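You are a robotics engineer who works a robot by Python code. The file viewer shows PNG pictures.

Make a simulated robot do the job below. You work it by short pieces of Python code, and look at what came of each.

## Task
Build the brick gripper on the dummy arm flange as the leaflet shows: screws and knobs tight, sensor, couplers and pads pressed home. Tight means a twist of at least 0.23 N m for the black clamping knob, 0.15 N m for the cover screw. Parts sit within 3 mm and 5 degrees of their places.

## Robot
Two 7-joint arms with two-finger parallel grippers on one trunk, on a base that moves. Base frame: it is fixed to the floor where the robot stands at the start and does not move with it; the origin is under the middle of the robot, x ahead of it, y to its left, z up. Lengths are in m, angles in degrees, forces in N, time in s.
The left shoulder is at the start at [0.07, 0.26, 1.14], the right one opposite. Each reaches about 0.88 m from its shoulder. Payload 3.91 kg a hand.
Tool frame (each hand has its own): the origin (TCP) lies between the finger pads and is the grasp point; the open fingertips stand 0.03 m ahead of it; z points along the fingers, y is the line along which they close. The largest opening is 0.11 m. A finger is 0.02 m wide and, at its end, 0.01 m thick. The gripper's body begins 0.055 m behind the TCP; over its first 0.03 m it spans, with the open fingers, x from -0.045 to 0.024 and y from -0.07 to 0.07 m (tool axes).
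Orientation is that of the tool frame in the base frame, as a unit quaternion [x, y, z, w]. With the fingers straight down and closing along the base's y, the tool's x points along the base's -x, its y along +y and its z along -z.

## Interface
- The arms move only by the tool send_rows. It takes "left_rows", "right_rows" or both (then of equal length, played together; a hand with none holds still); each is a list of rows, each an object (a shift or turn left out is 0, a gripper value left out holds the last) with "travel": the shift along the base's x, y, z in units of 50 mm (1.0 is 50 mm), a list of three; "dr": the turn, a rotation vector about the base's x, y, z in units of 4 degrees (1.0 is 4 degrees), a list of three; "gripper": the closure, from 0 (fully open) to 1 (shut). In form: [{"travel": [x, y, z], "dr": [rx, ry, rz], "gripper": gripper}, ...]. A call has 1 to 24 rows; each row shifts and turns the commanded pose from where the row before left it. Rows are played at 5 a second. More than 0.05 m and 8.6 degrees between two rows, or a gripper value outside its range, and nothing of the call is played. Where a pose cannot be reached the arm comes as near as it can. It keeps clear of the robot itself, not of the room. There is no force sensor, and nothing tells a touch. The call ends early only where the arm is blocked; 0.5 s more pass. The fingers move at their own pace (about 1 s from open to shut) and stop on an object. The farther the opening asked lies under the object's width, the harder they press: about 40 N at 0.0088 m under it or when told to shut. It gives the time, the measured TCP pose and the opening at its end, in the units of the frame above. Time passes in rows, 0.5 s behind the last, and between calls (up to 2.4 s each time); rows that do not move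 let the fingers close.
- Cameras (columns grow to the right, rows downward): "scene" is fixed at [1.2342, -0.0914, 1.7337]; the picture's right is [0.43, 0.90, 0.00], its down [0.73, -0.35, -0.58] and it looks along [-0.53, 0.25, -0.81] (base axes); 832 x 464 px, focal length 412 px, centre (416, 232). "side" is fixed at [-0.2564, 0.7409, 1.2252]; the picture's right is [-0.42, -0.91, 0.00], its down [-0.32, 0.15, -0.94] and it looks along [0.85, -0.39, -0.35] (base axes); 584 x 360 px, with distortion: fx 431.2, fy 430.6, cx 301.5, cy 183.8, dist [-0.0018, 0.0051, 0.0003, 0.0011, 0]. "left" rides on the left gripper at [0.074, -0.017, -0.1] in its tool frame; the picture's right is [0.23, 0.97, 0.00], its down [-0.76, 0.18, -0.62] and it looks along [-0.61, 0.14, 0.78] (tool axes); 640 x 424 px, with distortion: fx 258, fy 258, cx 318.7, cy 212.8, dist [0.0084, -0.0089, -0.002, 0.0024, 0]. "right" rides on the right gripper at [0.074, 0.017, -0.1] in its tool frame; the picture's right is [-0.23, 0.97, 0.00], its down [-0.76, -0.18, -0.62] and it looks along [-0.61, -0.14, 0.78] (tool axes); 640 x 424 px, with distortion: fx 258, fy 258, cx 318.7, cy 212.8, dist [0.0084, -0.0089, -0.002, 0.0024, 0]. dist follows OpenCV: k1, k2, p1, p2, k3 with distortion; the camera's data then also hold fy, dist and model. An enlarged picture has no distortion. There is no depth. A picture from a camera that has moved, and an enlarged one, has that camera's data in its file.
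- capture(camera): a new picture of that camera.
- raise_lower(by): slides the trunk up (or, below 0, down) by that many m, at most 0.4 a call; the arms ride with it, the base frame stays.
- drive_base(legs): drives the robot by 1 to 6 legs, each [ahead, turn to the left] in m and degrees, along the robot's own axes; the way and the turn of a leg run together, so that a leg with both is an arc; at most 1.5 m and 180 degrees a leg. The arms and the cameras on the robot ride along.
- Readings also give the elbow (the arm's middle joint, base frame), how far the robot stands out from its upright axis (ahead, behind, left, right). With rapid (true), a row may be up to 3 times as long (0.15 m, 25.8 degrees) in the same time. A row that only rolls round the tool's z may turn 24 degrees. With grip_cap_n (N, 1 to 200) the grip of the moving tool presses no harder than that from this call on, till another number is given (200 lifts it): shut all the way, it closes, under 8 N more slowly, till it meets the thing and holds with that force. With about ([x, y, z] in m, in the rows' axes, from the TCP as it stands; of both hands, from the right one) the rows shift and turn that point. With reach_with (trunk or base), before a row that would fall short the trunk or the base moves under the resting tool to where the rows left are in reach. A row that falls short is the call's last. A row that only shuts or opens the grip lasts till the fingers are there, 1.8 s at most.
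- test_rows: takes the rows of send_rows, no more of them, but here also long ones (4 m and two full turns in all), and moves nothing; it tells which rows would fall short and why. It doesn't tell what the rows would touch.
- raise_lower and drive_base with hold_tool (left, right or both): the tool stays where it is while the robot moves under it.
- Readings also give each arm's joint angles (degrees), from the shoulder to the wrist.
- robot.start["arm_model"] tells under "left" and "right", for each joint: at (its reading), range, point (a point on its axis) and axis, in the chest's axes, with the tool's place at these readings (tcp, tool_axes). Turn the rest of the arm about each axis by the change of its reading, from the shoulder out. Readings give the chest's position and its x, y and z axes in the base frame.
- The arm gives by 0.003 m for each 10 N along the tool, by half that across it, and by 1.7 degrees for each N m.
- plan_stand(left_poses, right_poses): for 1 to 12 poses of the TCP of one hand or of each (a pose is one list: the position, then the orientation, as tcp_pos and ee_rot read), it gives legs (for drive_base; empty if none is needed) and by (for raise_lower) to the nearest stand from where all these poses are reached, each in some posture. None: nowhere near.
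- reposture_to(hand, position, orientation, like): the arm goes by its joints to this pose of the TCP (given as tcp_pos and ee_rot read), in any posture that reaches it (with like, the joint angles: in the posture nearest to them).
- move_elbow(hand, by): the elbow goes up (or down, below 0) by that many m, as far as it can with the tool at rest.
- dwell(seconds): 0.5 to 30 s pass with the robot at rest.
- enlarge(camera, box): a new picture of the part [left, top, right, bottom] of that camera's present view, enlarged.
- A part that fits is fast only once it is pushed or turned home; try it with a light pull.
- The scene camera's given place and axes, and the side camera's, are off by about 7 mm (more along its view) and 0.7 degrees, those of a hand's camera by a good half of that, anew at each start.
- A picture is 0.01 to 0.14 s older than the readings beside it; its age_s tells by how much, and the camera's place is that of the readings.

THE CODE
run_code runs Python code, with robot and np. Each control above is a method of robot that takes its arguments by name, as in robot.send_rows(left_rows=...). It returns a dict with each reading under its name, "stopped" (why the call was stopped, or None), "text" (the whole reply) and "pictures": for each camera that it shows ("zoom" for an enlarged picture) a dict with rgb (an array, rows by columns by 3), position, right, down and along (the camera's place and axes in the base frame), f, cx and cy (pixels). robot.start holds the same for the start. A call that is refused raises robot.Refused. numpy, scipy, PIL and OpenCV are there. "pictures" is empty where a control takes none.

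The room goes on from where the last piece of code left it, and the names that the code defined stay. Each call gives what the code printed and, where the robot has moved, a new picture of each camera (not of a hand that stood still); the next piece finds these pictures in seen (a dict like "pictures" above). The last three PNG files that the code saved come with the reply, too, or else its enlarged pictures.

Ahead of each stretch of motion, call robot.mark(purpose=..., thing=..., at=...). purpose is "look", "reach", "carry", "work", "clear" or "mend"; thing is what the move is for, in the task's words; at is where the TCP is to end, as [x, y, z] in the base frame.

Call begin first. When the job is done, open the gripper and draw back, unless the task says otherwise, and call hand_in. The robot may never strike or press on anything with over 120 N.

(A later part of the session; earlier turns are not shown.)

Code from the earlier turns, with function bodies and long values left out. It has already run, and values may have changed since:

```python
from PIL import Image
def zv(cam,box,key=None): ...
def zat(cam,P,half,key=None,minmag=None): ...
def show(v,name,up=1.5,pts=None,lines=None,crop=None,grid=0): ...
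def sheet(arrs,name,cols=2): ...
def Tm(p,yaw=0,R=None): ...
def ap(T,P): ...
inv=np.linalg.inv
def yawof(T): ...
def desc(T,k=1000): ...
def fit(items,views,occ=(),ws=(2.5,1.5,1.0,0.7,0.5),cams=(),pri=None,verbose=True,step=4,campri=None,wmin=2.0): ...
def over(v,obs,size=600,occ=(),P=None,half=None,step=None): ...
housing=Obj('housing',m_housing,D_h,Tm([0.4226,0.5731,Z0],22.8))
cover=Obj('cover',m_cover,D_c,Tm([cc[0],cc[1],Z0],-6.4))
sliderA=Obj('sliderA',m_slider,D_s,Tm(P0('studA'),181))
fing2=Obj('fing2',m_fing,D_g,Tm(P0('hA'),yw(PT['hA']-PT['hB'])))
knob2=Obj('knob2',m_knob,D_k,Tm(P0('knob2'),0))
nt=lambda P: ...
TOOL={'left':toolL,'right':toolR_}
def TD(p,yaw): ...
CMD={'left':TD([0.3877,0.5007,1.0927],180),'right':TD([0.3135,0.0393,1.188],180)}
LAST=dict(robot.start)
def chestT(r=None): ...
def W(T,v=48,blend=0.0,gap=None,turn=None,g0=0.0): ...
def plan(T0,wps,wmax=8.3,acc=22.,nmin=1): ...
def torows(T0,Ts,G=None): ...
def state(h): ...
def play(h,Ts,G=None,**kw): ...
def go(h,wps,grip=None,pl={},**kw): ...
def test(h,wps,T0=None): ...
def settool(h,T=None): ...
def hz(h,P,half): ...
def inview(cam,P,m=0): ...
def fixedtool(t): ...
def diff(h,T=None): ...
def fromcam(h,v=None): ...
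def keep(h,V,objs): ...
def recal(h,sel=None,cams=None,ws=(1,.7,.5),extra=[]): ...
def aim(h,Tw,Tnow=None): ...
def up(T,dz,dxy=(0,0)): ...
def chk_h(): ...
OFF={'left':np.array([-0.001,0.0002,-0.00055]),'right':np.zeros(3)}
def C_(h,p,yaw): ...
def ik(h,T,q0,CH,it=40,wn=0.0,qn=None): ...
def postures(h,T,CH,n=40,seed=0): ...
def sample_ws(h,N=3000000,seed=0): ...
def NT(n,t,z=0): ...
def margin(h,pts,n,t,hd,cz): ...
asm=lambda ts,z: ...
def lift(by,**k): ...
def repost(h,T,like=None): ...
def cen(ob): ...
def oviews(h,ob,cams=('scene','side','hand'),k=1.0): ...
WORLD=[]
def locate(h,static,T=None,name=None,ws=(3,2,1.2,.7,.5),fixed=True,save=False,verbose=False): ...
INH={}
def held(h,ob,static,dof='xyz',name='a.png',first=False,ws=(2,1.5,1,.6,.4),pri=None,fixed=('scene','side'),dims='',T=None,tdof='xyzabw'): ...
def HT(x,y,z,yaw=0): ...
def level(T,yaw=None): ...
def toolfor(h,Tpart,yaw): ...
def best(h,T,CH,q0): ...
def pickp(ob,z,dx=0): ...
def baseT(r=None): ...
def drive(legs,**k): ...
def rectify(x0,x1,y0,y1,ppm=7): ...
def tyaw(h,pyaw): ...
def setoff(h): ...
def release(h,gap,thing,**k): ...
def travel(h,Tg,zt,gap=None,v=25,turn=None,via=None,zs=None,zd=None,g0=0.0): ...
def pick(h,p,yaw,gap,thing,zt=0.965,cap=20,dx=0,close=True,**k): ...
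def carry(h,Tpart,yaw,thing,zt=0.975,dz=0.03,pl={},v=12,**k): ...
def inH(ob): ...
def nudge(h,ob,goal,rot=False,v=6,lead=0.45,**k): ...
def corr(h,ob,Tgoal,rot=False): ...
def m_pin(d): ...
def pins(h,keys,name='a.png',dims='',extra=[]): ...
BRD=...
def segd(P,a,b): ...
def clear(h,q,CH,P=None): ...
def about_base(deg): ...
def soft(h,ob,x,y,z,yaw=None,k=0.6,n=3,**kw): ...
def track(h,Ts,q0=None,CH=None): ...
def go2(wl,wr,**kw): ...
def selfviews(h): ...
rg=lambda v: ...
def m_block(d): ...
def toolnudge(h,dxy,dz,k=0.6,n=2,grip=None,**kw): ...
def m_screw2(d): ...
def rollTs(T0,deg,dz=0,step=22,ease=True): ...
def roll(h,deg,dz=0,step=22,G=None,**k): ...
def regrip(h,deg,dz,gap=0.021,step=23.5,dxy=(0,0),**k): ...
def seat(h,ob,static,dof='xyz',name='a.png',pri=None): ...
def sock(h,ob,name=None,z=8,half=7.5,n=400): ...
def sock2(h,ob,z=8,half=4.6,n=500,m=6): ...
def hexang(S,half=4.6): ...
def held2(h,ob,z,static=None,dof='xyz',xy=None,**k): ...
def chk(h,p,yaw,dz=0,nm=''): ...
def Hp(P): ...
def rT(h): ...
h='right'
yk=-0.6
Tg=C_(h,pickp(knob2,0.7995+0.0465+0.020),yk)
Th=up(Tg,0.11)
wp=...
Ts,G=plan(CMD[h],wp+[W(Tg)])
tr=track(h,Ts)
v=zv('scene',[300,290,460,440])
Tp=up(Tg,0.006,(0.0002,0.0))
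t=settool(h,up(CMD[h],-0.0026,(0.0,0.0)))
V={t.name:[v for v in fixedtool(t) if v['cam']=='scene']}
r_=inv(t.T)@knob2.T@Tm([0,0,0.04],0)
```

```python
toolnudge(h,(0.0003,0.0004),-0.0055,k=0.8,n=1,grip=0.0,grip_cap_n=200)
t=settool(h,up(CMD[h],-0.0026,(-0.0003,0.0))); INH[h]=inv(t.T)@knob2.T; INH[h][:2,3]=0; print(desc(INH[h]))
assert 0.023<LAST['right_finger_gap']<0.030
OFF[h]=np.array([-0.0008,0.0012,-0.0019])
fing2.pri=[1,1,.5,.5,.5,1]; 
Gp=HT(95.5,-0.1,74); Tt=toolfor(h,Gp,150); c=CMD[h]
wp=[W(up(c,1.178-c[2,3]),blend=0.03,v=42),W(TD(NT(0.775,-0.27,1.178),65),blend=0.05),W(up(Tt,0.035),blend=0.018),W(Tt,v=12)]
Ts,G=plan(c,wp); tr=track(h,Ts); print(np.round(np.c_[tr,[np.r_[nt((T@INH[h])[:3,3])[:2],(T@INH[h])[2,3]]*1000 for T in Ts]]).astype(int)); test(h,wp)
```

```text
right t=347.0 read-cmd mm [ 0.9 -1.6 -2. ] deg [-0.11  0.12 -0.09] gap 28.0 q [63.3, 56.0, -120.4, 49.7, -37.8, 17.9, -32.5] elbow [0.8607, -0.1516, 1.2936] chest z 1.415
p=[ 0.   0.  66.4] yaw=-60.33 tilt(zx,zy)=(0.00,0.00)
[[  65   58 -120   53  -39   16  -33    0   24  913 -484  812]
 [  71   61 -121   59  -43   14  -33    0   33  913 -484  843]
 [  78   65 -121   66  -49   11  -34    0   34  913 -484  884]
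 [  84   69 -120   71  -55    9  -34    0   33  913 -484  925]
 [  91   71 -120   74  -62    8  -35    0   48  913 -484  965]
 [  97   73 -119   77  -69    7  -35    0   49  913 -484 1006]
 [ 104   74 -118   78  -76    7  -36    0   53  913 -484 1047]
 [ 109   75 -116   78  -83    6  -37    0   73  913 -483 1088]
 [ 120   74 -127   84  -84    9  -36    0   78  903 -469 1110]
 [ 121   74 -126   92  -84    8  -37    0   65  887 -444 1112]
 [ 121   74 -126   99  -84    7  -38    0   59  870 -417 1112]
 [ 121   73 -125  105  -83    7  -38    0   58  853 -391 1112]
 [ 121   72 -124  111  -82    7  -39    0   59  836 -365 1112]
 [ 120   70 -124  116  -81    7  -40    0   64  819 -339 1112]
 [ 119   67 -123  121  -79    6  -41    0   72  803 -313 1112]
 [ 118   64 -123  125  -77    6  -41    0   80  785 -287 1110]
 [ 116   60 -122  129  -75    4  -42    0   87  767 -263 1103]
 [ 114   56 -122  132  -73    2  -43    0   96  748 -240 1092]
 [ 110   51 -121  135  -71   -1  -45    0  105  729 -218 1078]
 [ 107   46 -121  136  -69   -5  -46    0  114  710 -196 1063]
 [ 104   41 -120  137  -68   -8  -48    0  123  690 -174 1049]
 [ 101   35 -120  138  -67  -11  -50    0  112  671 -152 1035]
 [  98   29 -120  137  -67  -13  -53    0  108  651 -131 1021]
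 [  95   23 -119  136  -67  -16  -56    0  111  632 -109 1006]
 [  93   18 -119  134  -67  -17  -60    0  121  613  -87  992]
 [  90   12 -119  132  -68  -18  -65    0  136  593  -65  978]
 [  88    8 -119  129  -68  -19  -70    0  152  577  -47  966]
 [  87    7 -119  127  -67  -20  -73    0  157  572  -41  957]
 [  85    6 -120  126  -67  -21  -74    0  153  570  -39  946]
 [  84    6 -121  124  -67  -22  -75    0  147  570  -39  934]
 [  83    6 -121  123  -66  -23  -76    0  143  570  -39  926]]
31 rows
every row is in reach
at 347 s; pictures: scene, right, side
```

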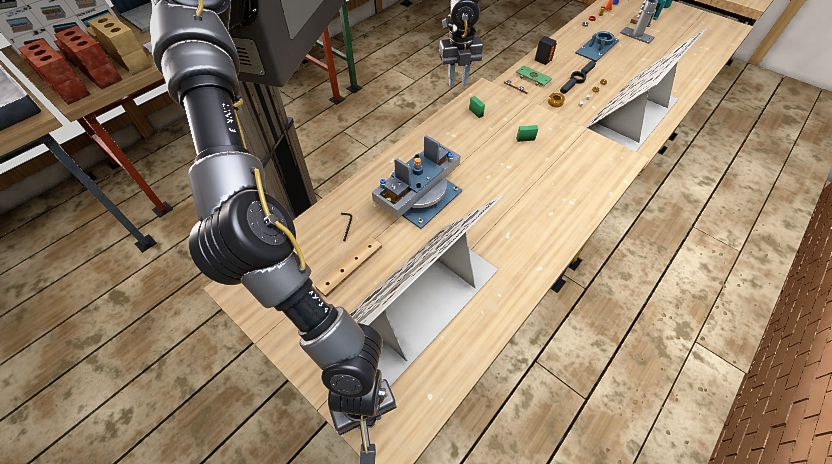

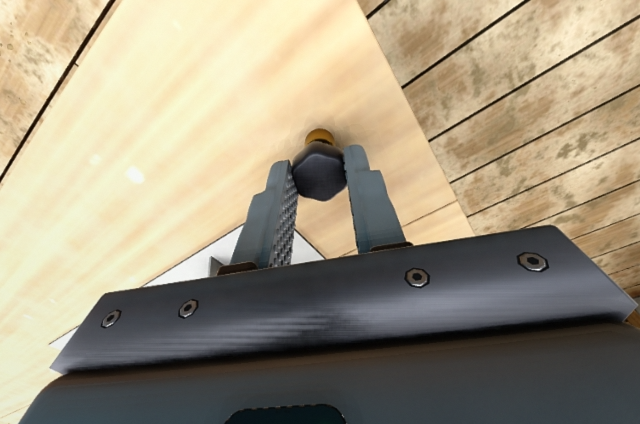

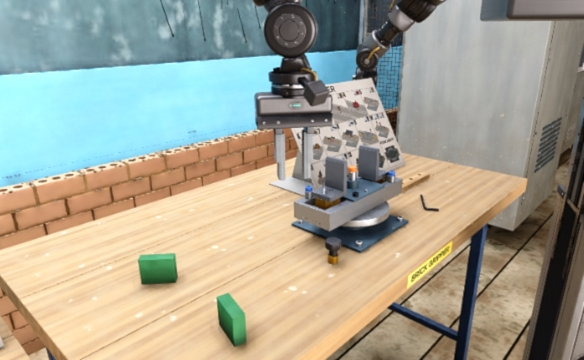

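```python
v=hz(h,ap(knob2.T,(0,0,0.04)),0.028); a=show(v,None,2); Image.fromarray((np.clip(a/255.,0,1)**0.6*255).astype(np.uint8)).save('a.png')
```

```text
at 347 s; pictures: a.png
```

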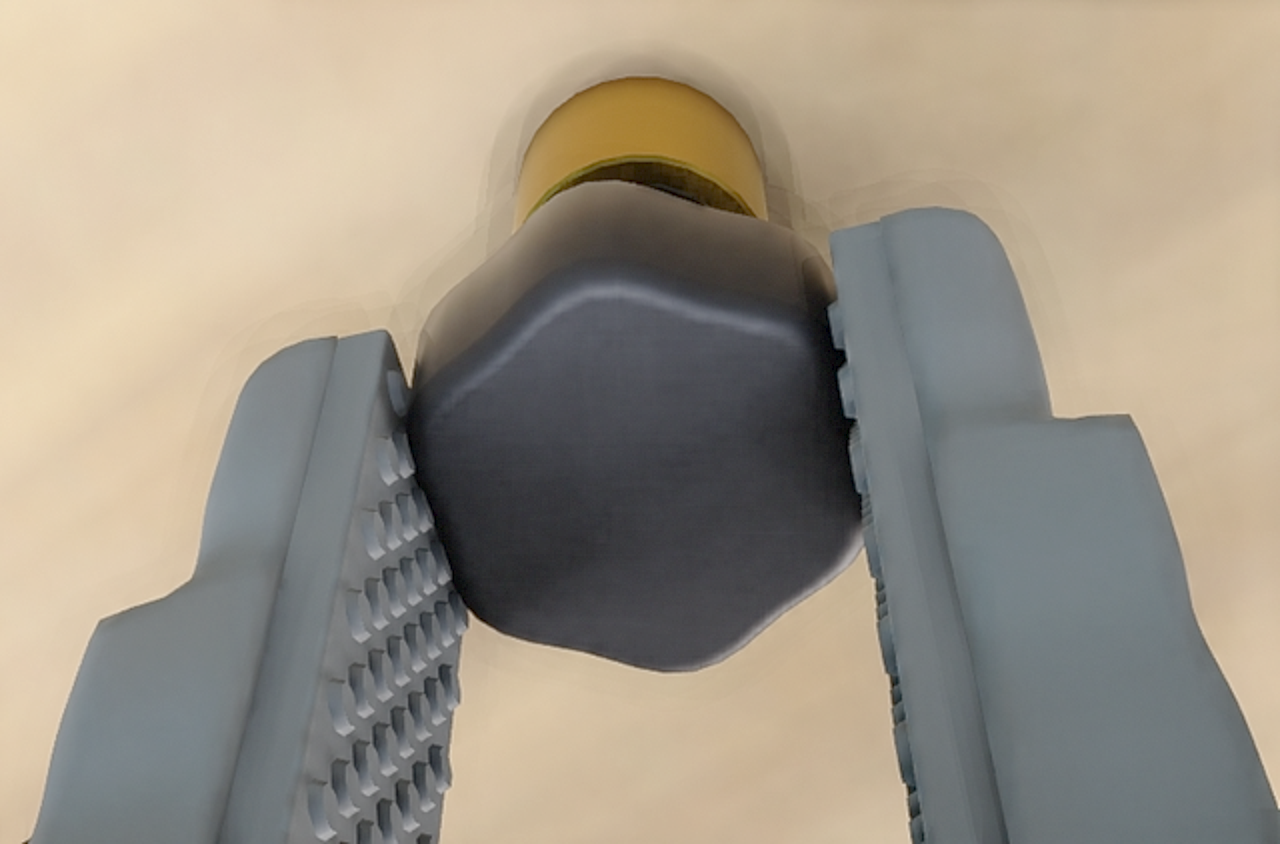

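```python
wp=[W(up(c,1.168-c[2,3]),blend=0.03,v=42),W(TD(NT(0.775,-0.27,1.168),65),blend=0.05),W(up(Tt,0.035),blend=0.018),W(Tt,v=12)]
robot.mark(purpose='carry',thing='clamping knob',at=[float(x) for x in up(Tt,-0.008)[:3,3]])
go(h,wp)
V=held(h,knob2,[housing,cover,fing2],dof='xyzabw',name='a.png',ws=(3,2,1.2,.6,.4),pri=[2,2,3,1.5,1.5,3])
```

```text
30 rows
right t=353.9 read-cmd mm [ 2.5  0.2 -1.4] deg [-0.28 -0.16 -0.02] gap 28.0 q [82.5, 6.4, -121.2, 122.4, -66.1, -22.8, -77.0] elbow [0.7554, 0.1616, 1.3522] chest z 1.4161
tool p=[540.17 186.06 990.28] yaw=150.03 tilt(zx,zy)=(0.18,-0.39) vis-cmd [-0.34  1.63 -1.8 ] [-0.39 -0.17  0.03]
gr p=[540.19 186.06 990.27] yaw=150.02 tilt(zx,zy)=(0.15,-0.37) sd xyzabw [0.07 0.04 0.1  0.04 0.04 0.06] | scene:87/88 0.23mm side:124/125 0.19mm
knob2 p=[541.07 184.93 923.2 ] yaw=-149.06 tilt(zx,zy)=(-0.28,0.64) sd xyzabw [0.1  0.12 0.1  0.18 0.15 0.45] | scene:95/102 0.16mm side:70/73 0.31mm right:230/272 0.14mm
housing p=[502.7  273.64 849.75] yaw=-67.20 tilt(zx,zy)=(0.07,0.05) sd  [] | right:414/416 0.11mm
cover p=[502.74 274.03 885.96] yaw=-67.18 tilt(zx,zy)=(0.13,-0.09) sd  [] | 
fing2 p=[539.39 185.4  896.07] yaw=-66.97 tilt(zx,zy)=(0.08,-0.14) sd  [] | right:263/332 0.21mm
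 vis-cmd [-0.32  1.63 -1.81] [-0.37 -0.15  0.02]
 in hand p=[-0.95 -0.26 67.08] yaw=-60.92 tilt(zx,zy)=(0.25,0.17)
 in housing p=[96.67  0.88 73.42] yaw=-81.87 tilt(zx,zy)=(-0.69,-0.10)
at 354 s; pictures: scene, right, side, a.png
```

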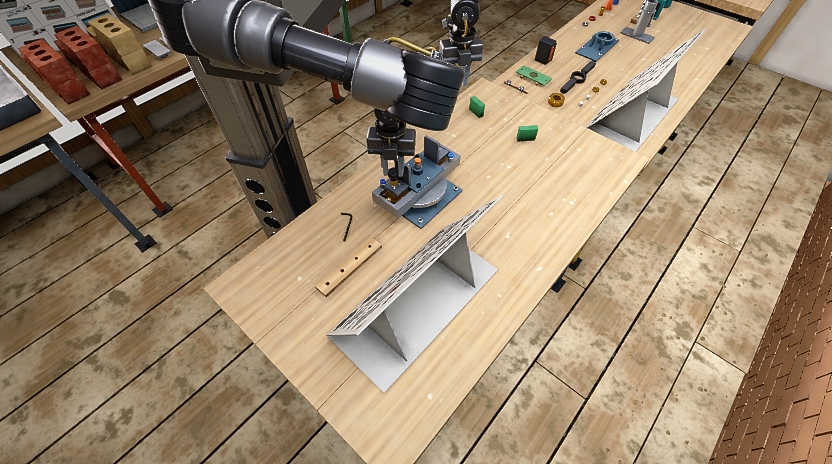

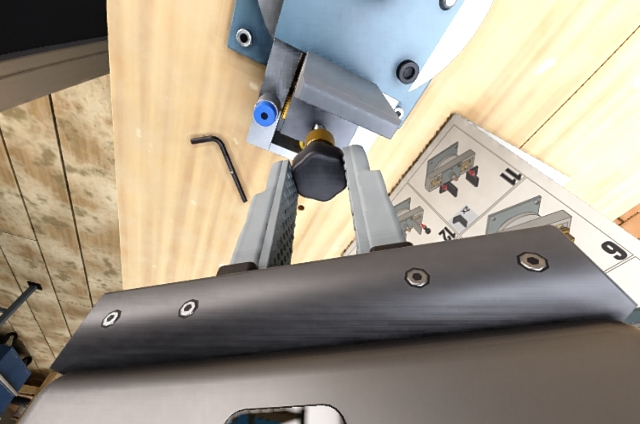

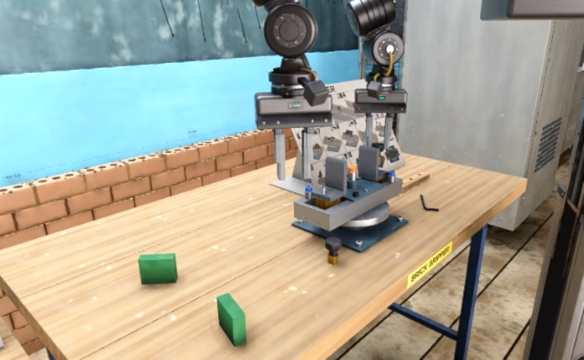

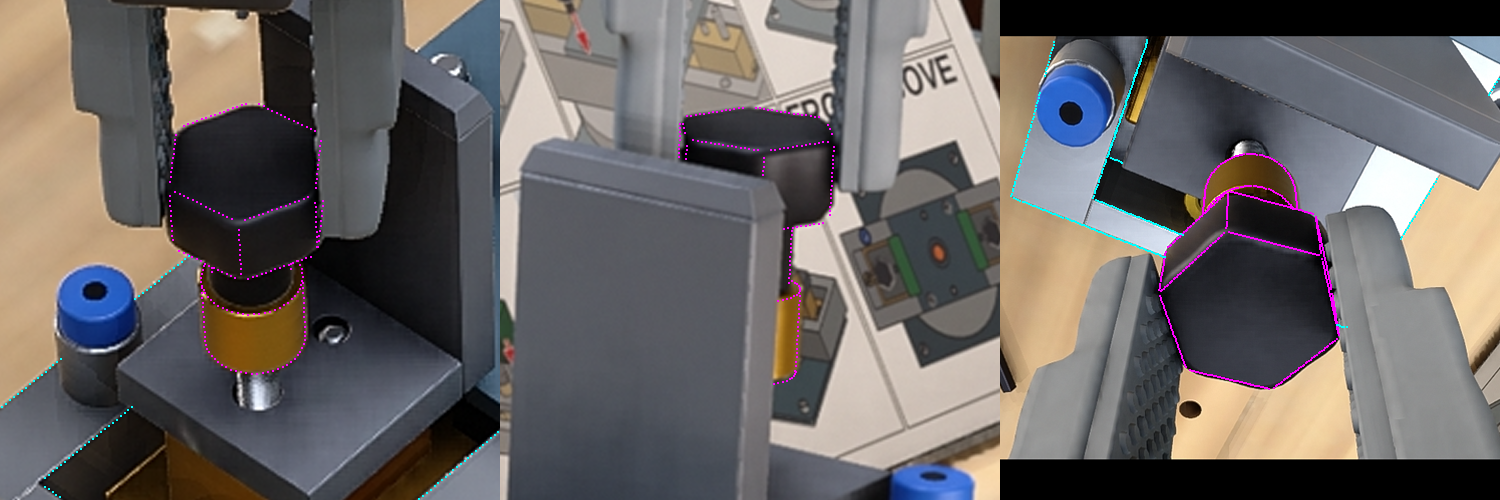

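```python
fing2.pri=[1,1,.5,.5,.5,1]; sliderA.pri=[1,1,.3,.3,.3,1]; V={fing2.name:oviews(h,fing2,('scene','side'),1.0)}; V[sliderA.name]=[zat('scene',ap(sliderA.T,(0,0,0.045)),0.02),hz(h,ap(sliderA.T,(0,0,0.045)),0.02)]
fit([(fing2,'xyzw',''),(sliderA,'xy','')],V,WORLD+[knob2,TOOL[h]],ws=(1.5,1,.6,.4)); print(desc(inv(housing.T)@fing2.T),desc(inv(housing.T)@sliderA.T))
sp=Hp(ap(sliderA.T,(0,0,0.059))); print(sp)
sheet([over(v,[sliderA,fing2],500,occ=WORLD+[knob2],P=ap(sliderA.T,(0,0,0.05)),half=0.018) for v in V[sliderA.name]],'b.png',2)
assert np.hypot(sp[0]-95.5,sp[1])<1.5
soft(h,knob2,sp[0],sp[1],68.3,k=0.75,n=2)
V=held(h,knob2,[housing,fing2],dof='xyzab',name='a.png')
```

```text
fing2 p=[539.57 185.11 896.13] yaw=-67.11 tilt(zx,zy)=(0.08,-0.14) sd xyzw [0.11 0.08 0.08 0.15] | scene:209/212 0.18mm side:251/258 0.23mm
sliderA p=[539.44 185.47 857.6 ] yaw=-66.46 tilt(zx,zy)=(0.20,-0.17) sd xy [0.07 0.13] | scene:97/98 0.15mm right:89/90 0.04mm
p=[95.91 -0.4  46.36] yaw=0.09 tilt(zx,zy)=(0.18,-0.06) p=[95.52 -0.32  7.82] yaw=0.74 tilt(zx,zy)=(0.25,0.04)
[95.7774 -0.2799 66.8198]
right t=354.7 read-cmd mm [ 0.2 -0.7 -1.6] deg [-0.28 -0.16 -0.02] gap 28.0 q [81.7, 6.2, -121.5, 121.8, -65.9, -23.4, -77.5] elbow [0.7522, 0.1618, 1.3452] chest z 1.4161
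tool p=[539.08 185.48 984.79] yaw=150.01 tilt(zx,zy)=(0.02,-0.32) vis-cmd [-0.37  0.78 -2.17] [-0.32 -0.02  0.01]
gr p=[539.05 185.46 984.73] yaw=150.03 tilt(zx,zy)=(0.04,-0.33) sd xyzabw [0.06 0.04 0.1  0.04 0.04 0.06] | scene:86/88 0.18mm side:119/121 0.20mm
knob2 p=[539.72 184.43 917.71] yaw=-149.07 tilt(zx,zy)=(-0.13,0.61) sd xyzab [0.1  0.11 0.09 0.17 0.14] | scene:95/101 0.14mm side:57/60 0.21mm right:229/273 0.12mm
housing p=[502.7  273.64 849.75] yaw=-67.20 tilt(zx,zy)=(0.07,0.05) sd  [] | right:404/407 0.08mm
fing2 p=[539.57 185.11 896.13] yaw=-67.11 tilt(zx,zy)=(0.08,-0.14) sd  [] | right:252/324 0.22mm
 vis-cmd [-0.4   0.76 -2.23] [-0.33 -0.04  0.03]
 in hand p=[-0.86 -0.25 67.02] yaw=-60.90 tilt(zx,zy)=(0.22,0.20)
 in housing p=[96.6  -0.55 67.93] yaw=-81.88 tilt(zx,zy)=(-0.60,0.04)
at 355 s; pictures: scene, right, side, b.png, a.png
```

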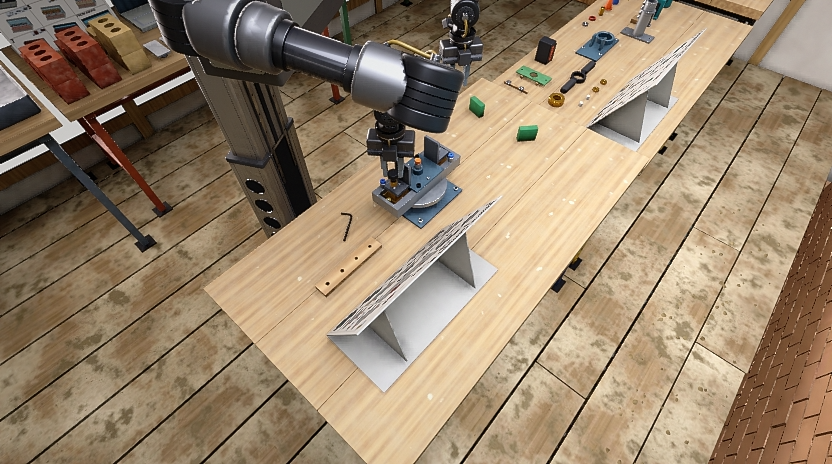

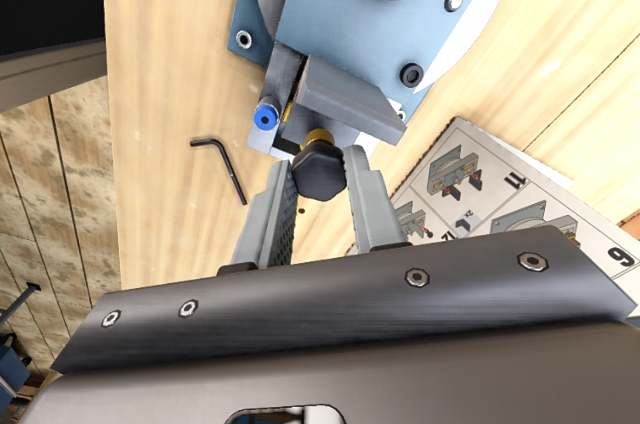

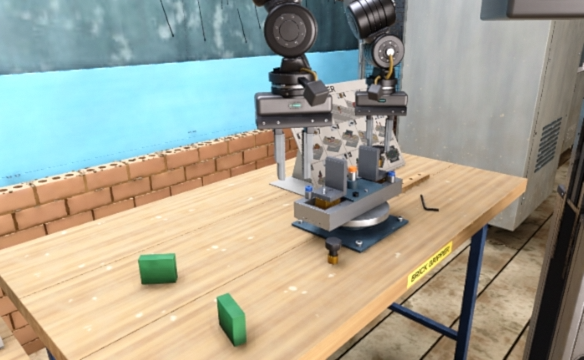

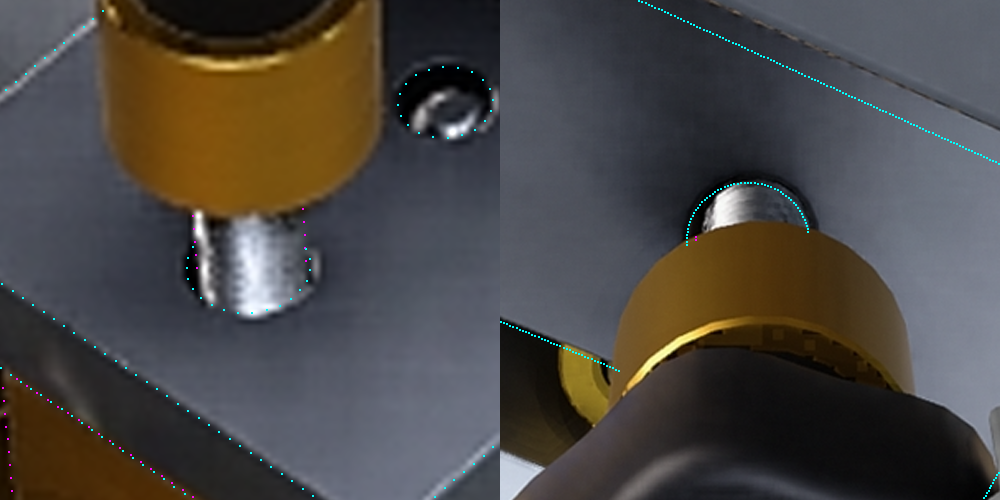

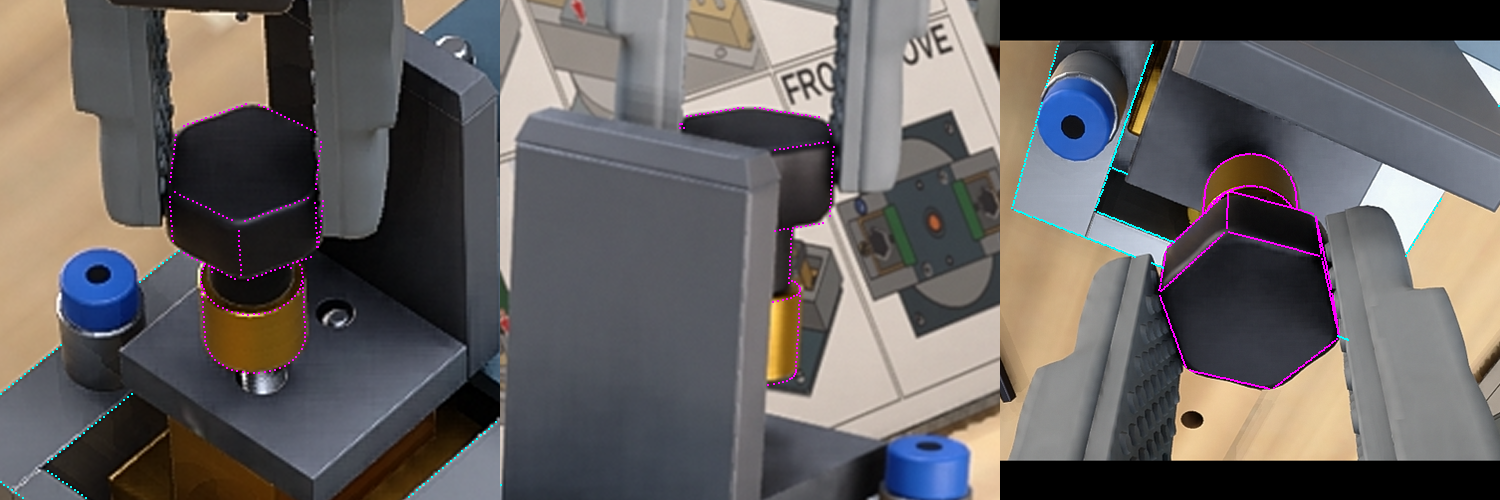

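```python
setoff(h); d=housing.T[:3,:3]@np.array([-1.0,0.45,0])*0.0008; c=CMD[h]
play(h,[up(c,-0.0003,d[:2]),up(c,-0.0015,d[:2]),up(c,-0.003,d[:2]),up(c,-0.0048,d[:2])])
V=held(h,knob2,[housing,fing2],dof='xyzab',name='a.png',T=rT(h))
```

```text
right t=355.9 read-cmd mm [ 0.6  0.5 -2. ] deg [-0.28 -0.16 -0.02] gap 28.0 q [81.1, 6.3, -121.7, 120.9, -65.6, -23.7, -78.2] elbow [0.7548, 0.1582, 1.3415] chest z 1.4161
tool p=[539.23 186.38 980.12] yaw=149.97 tilt(zx,zy)=(0.00,-0.32) vis-cmd [-0.25  0.79 -2.04] [-0.32 -0.   -0.03]
gr p=[539.21 186.37 980.09] yaw=150.00 tilt(zx,zy)=(0.02,-0.33) sd xyzabw [0.06 0.04 0.1  0.04 0.04 0.06] | scene:88/88 0.18mm side:115/116 0.22mm
knob2 p=[540.02 185.65 913.13] yaw=-149.14 tilt(zx,zy)=(-0.37,0.29) sd xyzab [0.11 0.11 0.1  0.17 0.16] | scene:96/101 0.20mm side:49/53 0.24mm right:230/274 0.13mm
housing p=[502.7  273.64 849.75] yaw=-67.20 tilt(zx,zy)=(0.07,0.05) sd  [] | right:394/399 0.09mm
fing2 p=[539.57 185.11 896.13] yaw=-67.11 tilt(zx,zy)=(0.08,-0.14) sd  [] | right:241/315 0.21mm
 vis-cmd [-0.26  0.79 -2.06] [-0.33 -0.02 -0.  ]
 in hand p=[-0.85  0.11 66.97] yaw=-60.86 tilt(zx,zy)=(0.29,-0.21)
 in housing p=[95.59  0.21 63.35] yaw=-81.94 tilt(zx,zy)=(-0.40,-0.31)
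at 356 s; pictures: scene, right, side, a.png
```

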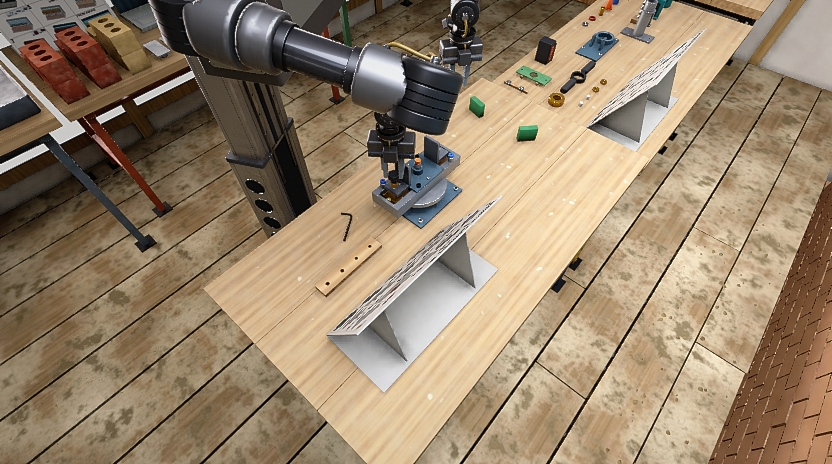

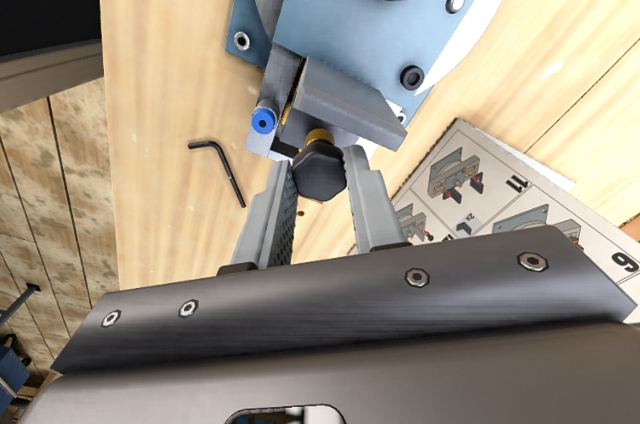

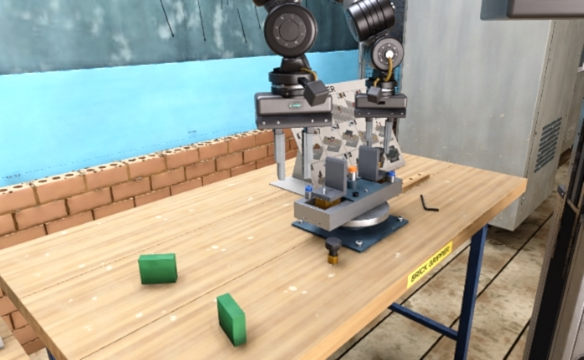

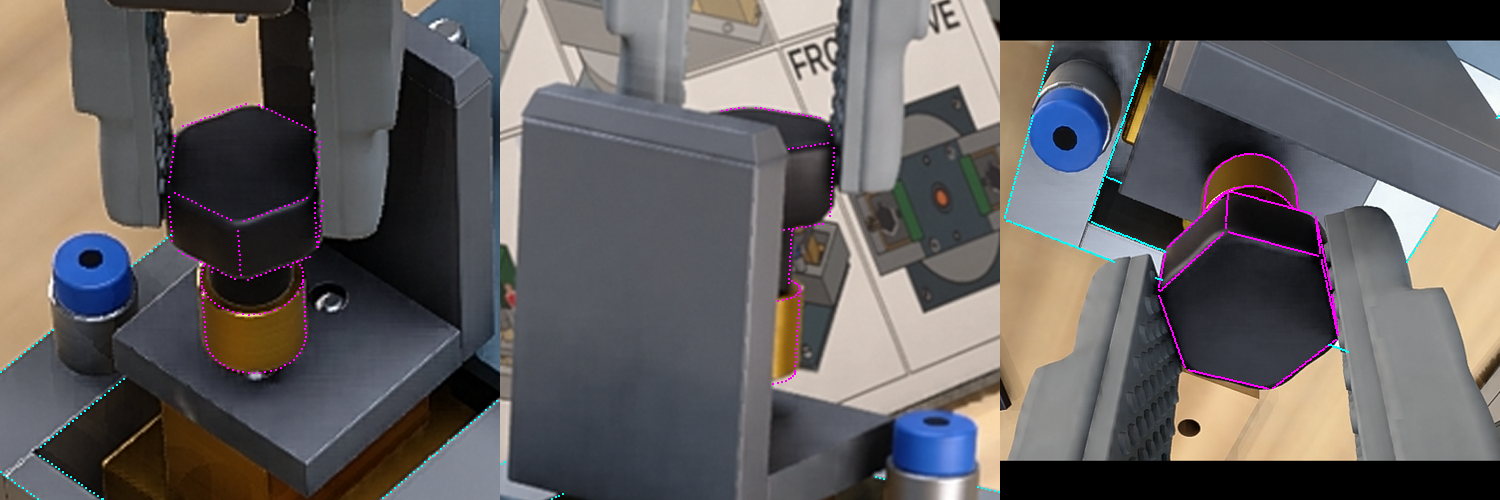

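```python
c=CMD[h]; play(h,[up(c,-0.0013),up(c,-0.0026)])
V=held(h,knob2,[housing,fing2],dof='xyzab',name='a.png',T=rT(h))
```

```text
right t=356.7 read-cmd mm [ 0.2  0.4 -2.1] deg [-0.17 -0.19 -0.02] gap 28.0 q [80.8, 6.2, -121.9, 120.5, -65.6, -24.1, -78.5] elbow [0.7545, 0.161, 1.3382] chest z 1.4161
tool p=[539.2  186.43 977.4 ] yaw=150.04 tilt(zx,zy)=(0.09,-0.21) vis-cmd [-0.27  0.85 -2.16] [-0.21 -0.08  0.04]
gr p=[539.19 186.45 977.34] yaw=150.04 tilt(zx,zy)=(0.10,-0.23) sd xyzabw [0.06 0.04 0.1  0.05 0.04 0.06] | scene:88/88 0.16mm side:113/114 0.18mm
knob2 p=[539.93 185.86 910.38] yaw=-149.10 tilt(zx,zy)=(-0.20,0.16) sd xyzab [0.11 0.12 0.11 0.17 0.16] | scene:94/101 0.18mm side:43/47 0.33mm right:224/273 0.12mm
housing p=[502.7  273.64 849.75] yaw=-67.20 tilt(zx,zy)=(0.07,0.05) sd  [] | right:397/398 0.08mm
fing2 p=[539.57 185.11 896.13] yaw=-67.11 tilt(zx,zy)=(0.08,-0.14) sd  [] | right:247/315 0.24mm
 vis-cmd [-0.29  0.87 -2.22] [-0.23 -0.1   0.04]
 in hand p=[-0.7   0.03 66.97] yaw=-60.86 tilt(zx,zy)=(0.05,-0.11)
 in housing p=[95.37  0.2  60.6 ] yaw=-81.90 tilt(zx,zy)=(-0.21,-0.20)
at 357 s; pictures: scene, side, a.png
```

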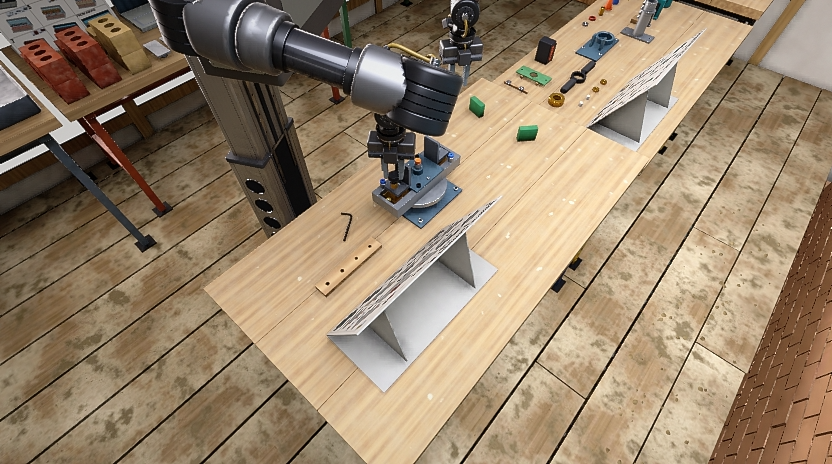

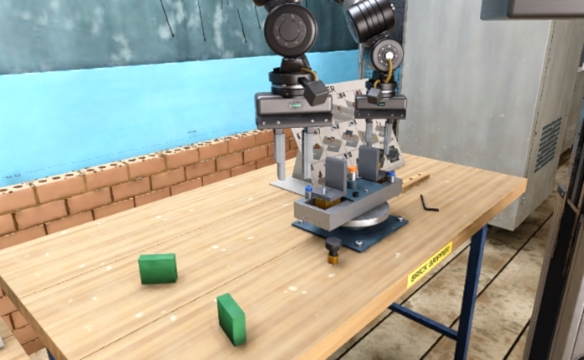

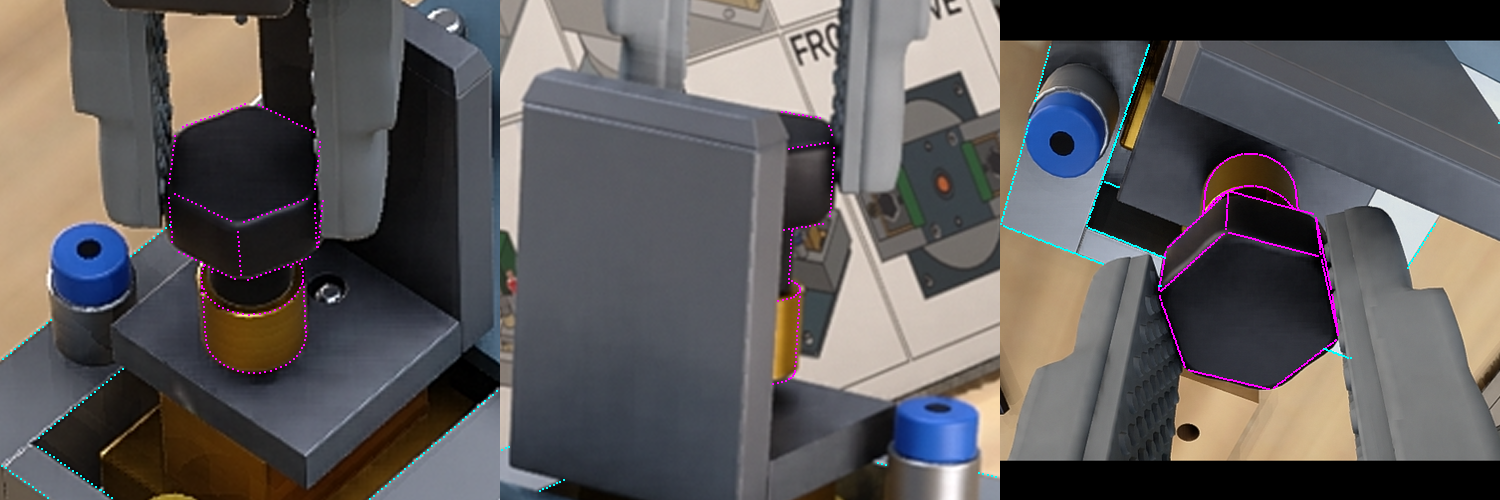

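```python
c=CMD[h]; play(h,[up(c,-0.0015),up(c,-0.003)])
V=held(h,knob2,[housing,fing2],dof='xyzab',name='a.png',T=rT(h))
```

```text
right t=357.4 read-cmd mm [0.1 0.4 0.8] deg [-0.06 -0.22 -0.02] gap 28.0 q [80.7, 6.2, -121.9, 120.5, -65.6, -24.1, -78.5] elbow [0.7545, 0.161, 1.3382] chest z 1.4158
tool p=[538.99 186.3  977.35] yaw=150.05 tilt(zx,zy)=(0.17,-0.13) vis-cmd [-0.49  0.72  0.79] [-0.13 -0.17  0.05]
gr p=[538.87 186.34 977.21] yaw=149.96 tilt(zx,zy)=(0.24,-0.13) sd xyzabw [0.06 0.04 0.1  0.04 0.04 0.07] | scene:84/86 0.14mm side:113/114 0.19mm
knob2 p=[539.72 185.71 910.3 ] yaw=-149.09 tilt(zx,zy)=(-0.28,0.16) sd xyzab [0.11 0.12 0.11 0.18 0.16] | scene:96/101 0.19mm side:45/48 0.33mm right:226/273 0.14mm
housing p=[502.7  273.64 849.75] yaw=-67.20 tilt(zx,zy)=(0.07,0.05) sd  [] | right:292/294 0.10mm
fing2 p=[539.57 185.11 896.13] yaw=-67.11 tilt(zx,zy)=(0.08,-0.14) sd  [] | right:250/315 0.22mm
 vis-cmd [-0.6   0.76  0.66] [-0.13 -0.24 -0.04]
 in hand p=[-0.73 -0.13 66.92] yaw=-60.95 tilt(zx,zy)=(0.06,0.01)
 in housing p=[95.42 -0.05 60.52] yaw=-81.90 tilt(zx,zy)=(-0.24,-0.28)
at 357 s; pictures: scene, side, a.png
```

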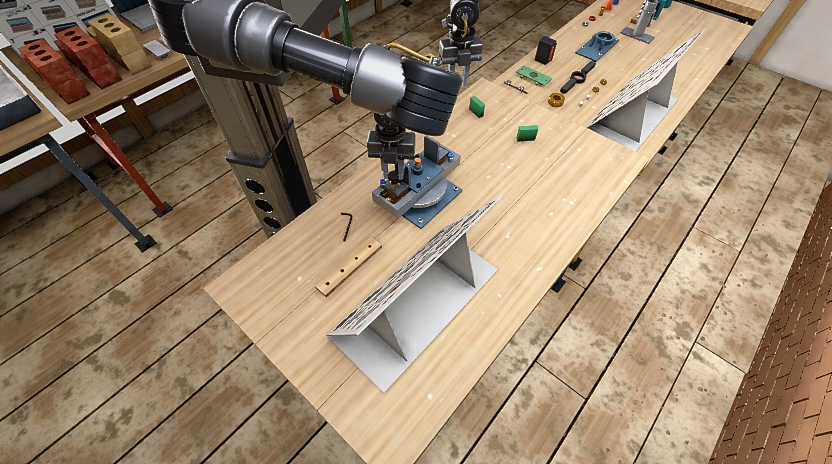

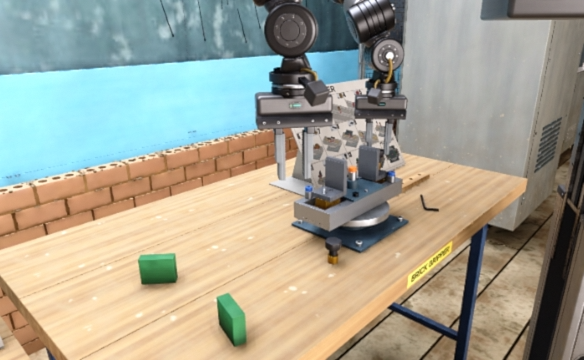

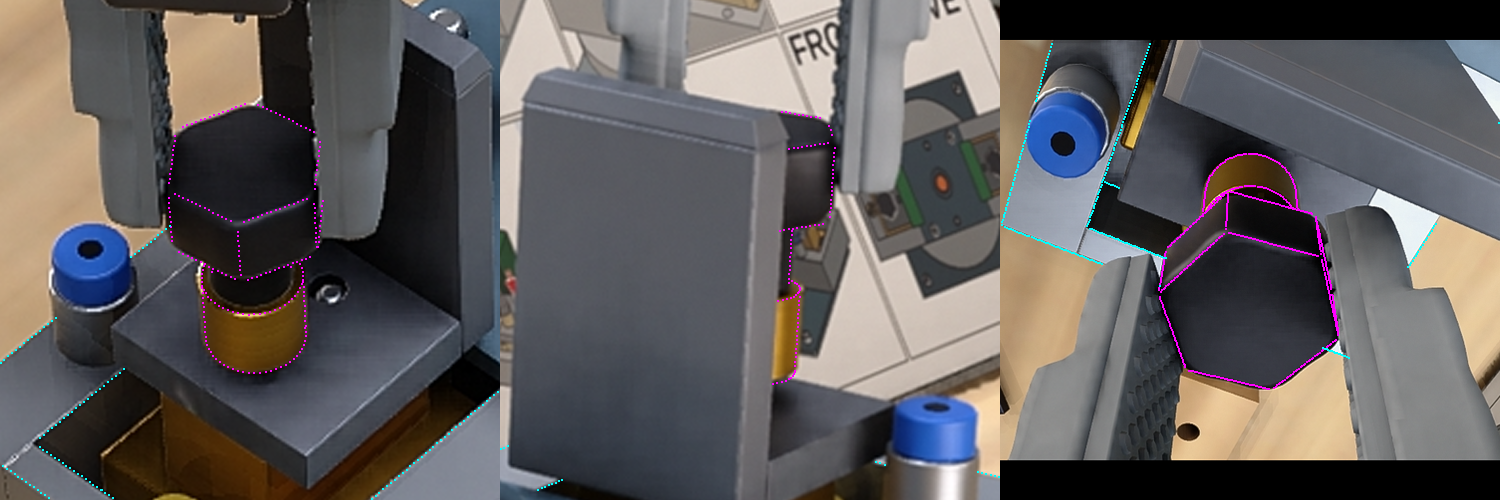

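```python
def rollab(h,deg,dz=0,step=22,ecc=None,G=None,**k):
    T0=CMD[h]; ecc=INH[h][:3,3]*[1,1,0] if ecc is None else np.r_[ecc,0]; P=T0[:3,3]+T0[:3,:3]@ecc; Ts=rollTs(T0,deg,dz,step)
    for T in Ts: T[:2,3]=(P-T[:3,:3]@ecc)[:2]
    return play(h,Ts,G,**k)
robot.mark(purpose='work',thing='clamping knob',at=[float(x) for x in CMD[h][:3,3]])
try: rollab(h,-238,0.0003,step=22,ecc=(-0.0007,0))
except robot.Refused as e: print('refused',e); roll(h,-238,0.0003,step=22)
V=held(h,knob2,[housing,fing2],dof='xyzw',name='a.png',T=rT(h))
```

```text
right t=360.3 read-cmd mm [ 0.5  0.3 -1.3] deg [-0.    0.16 -0.06] gap 28.0 q [77.1, 8.9, -116.3, 120.8, -71.6, -25.2, 158.6] elbow [0.7597, 0.144, 1.317] chest z 1.4147
tool p=[540.78 184.21 976.94] yaw=-88.02 tilt(zx,zy)=(-0.48,0.13) vis-cmd [ 0.68 -0.32  0.08] [ 0.13  0.48 -0.02]
gr p=[540.82 184.15 976.96] yaw=-88.02 tilt(zx,zy)=(-0.50,0.14) sd xyzabw [0.1  0.07 0.12 0.04 0.06 0.02] | scene:58/60 0.14mm side:80/82 0.12mm
knob2 p=[540.47 185.06 910.61] yaw=-25.87 tilt(zx,zy)=(0.48,-0.18) sd xyzw [0.08 0.1  0.19 0.54] | scene:59/60 0.24mm side:22/29 0.37mm right:224/274 0.16mm
housing p=[502.7  273.64 849.75] yaw=-67.20 tilt(zx,zy)=(0.07,0.05) sd  [] | right:45/45 0.11mm right:103/103 0.18mm right:372/384 0.15mm
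fing2 p=[539.57 185.11 896.13] yaw=-67.11 tilt(zx,zy)=(0.08,-0.14) sd  [] | right:240/244 0.19mm
 vis-cmd [ 0.72 -0.38  0.1 ] [ 0.14  0.5  -0.02]
 in hand p=[-0.74 -0.26 66.35] yaw=-62.15 tilt(zx,zy)=(0.03,0.03)
 in housing p=[96.31  0.39 60.83] yaw=41.32 tilt(zx,zy)=(0.36,0.29)
at 360 s; pictures: scene, right, side, a.png
```

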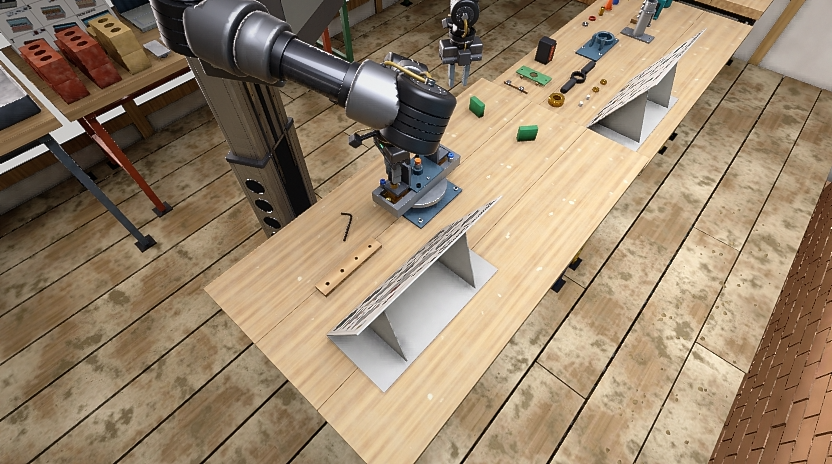

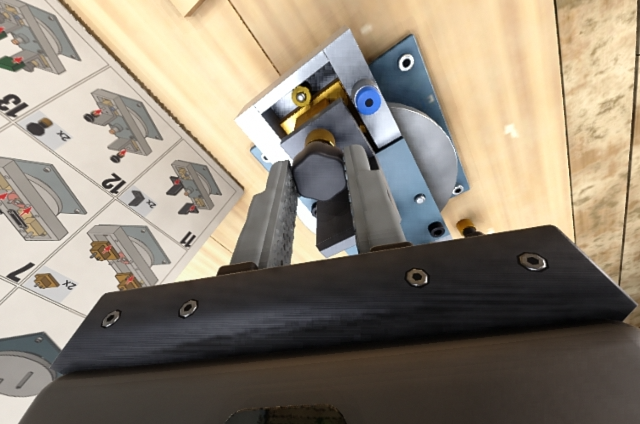

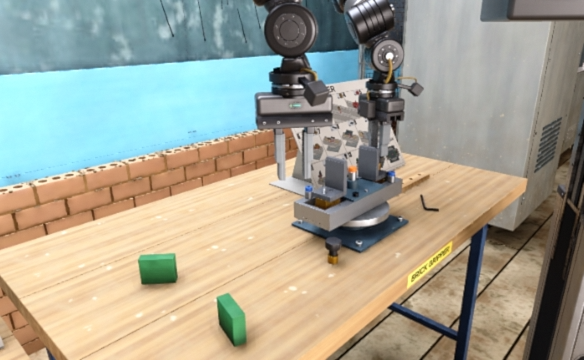

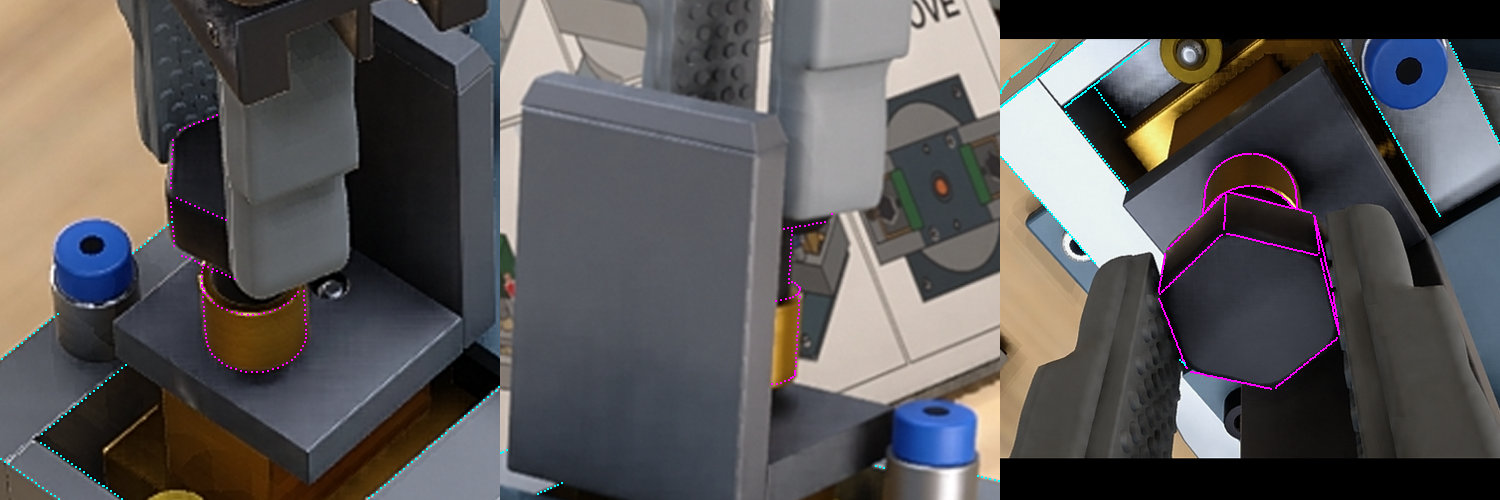

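```python
def knobfit(h,kn,fg,name='a.png',inhand=True,dof='xyzw'):
    t=settool(h,rT(h)); V={t.name:fixedtool(t)}; V[housing.name]=oviews(h,housing,('hand',)); V[cover.name]=oviews(h,cover,('hand',))
    fg.pri=[1.5,1.5,.4,.5,.5,1]; V[fg.name]=oviews(h,fg,('scene','side','hand'))
    fit([(t,'xyzabw',''),(housing,'',''),(cover,'',''),(fg,'xyzabw','')],V,WORLD+[kn],ws=(2.5,1.5,1),verbose=False)
    if inhand: kn.T=t.T@INH[h]
    kn.pri=[2,2,2,1,1,3]; V[kn.name]=oviews(h,kn,('scene','side','hand'),1.15)
    fit([(kn,dof,'')],V,[t]+WORLD,ws=(2,1.5,1),verbose=False)
    fit([(t,'xyzabw',''),(housing,'',''),(cover,'',''),(fg,'xyzabw',''),(kn,dof,'')],V,WORLD,ws=(1,.6,.4))
    if inhand: INH[h]=inv(t.T)@kn.T
    print(' vis-cmd',*diff(h)); print(' rel tool',desc(inv(t.T)@kn.T)); print(' knob',desc(inv(housing.T)@kn.T)); print(' finger',desc(inv(housing.T)@fg.T))
    if name: sheet([over(v,[kn,fg],500,occ=[t]+WORLD,P=cen(kn)[0],half=cen(kn)[1]*1.5) for v in V[kn.name]],name,3)
    return V
V=knobfit(h,knob2,fing2)
```

```text
gr p=[540.39 184.36 976.71] yaw=-87.98 tilt(zx,zy)=(-0.22,0.06) sd xyzabw [0.1  0.07 0.11 0.04 0.06 0.02] | scene:61/61 0.12mm side:82/82 0.11mm
housing p=[502.7  273.64 849.75] yaw=-67.20 tilt(zx,zy)=(0.07,0.05) sd  [] | right:45/45 0.12mm right:102/102 0.16mm right:372/384 0.20mm
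cover p=[502.74 274.03 885.96] yaw=-67.18 tilt(zx,zy)=(0.13,-0.09) sd  [] | right:123/124 0.14mm
fing2 p=[539.8  185.2  895.99] yaw=-66.69 tilt(zx,zy)=(-0.22,-0.05) sd xyzabw [0.07 0.07 0.08 0.1  0.14 0.12] | scene:173/173 0.15mm side:249/256 0.22mm right:236/243 0.12mm
knob2 p=[540.36 185.21 910.3 ] yaw=-25.63 tilt(zx,zy)=(0.20,-0.09) sd xyzw [0.08 0.1  0.18 0.52] | scene:61/61 0.23mm side:25/29 0.35mm right:226/274 0.17mm
 vis-cmd [ 0.29 -0.17 -0.15] [0.06 0.22 0.02]
 rel tool p=[-0.77 -0.26 66.41] yaw=-62.36 tilt(zx,zy)=(0.03,0.03)
 knob p=[96.13  0.35 60.52] yaw=41.57 tilt(zx,zy)=(0.17,0.06)
 finger p=[95.92 -0.15 46.21] yaw=0.50 tilt(zx,zy)=(-0.02,-0.30)
at 360 s; pictures: a.png
```

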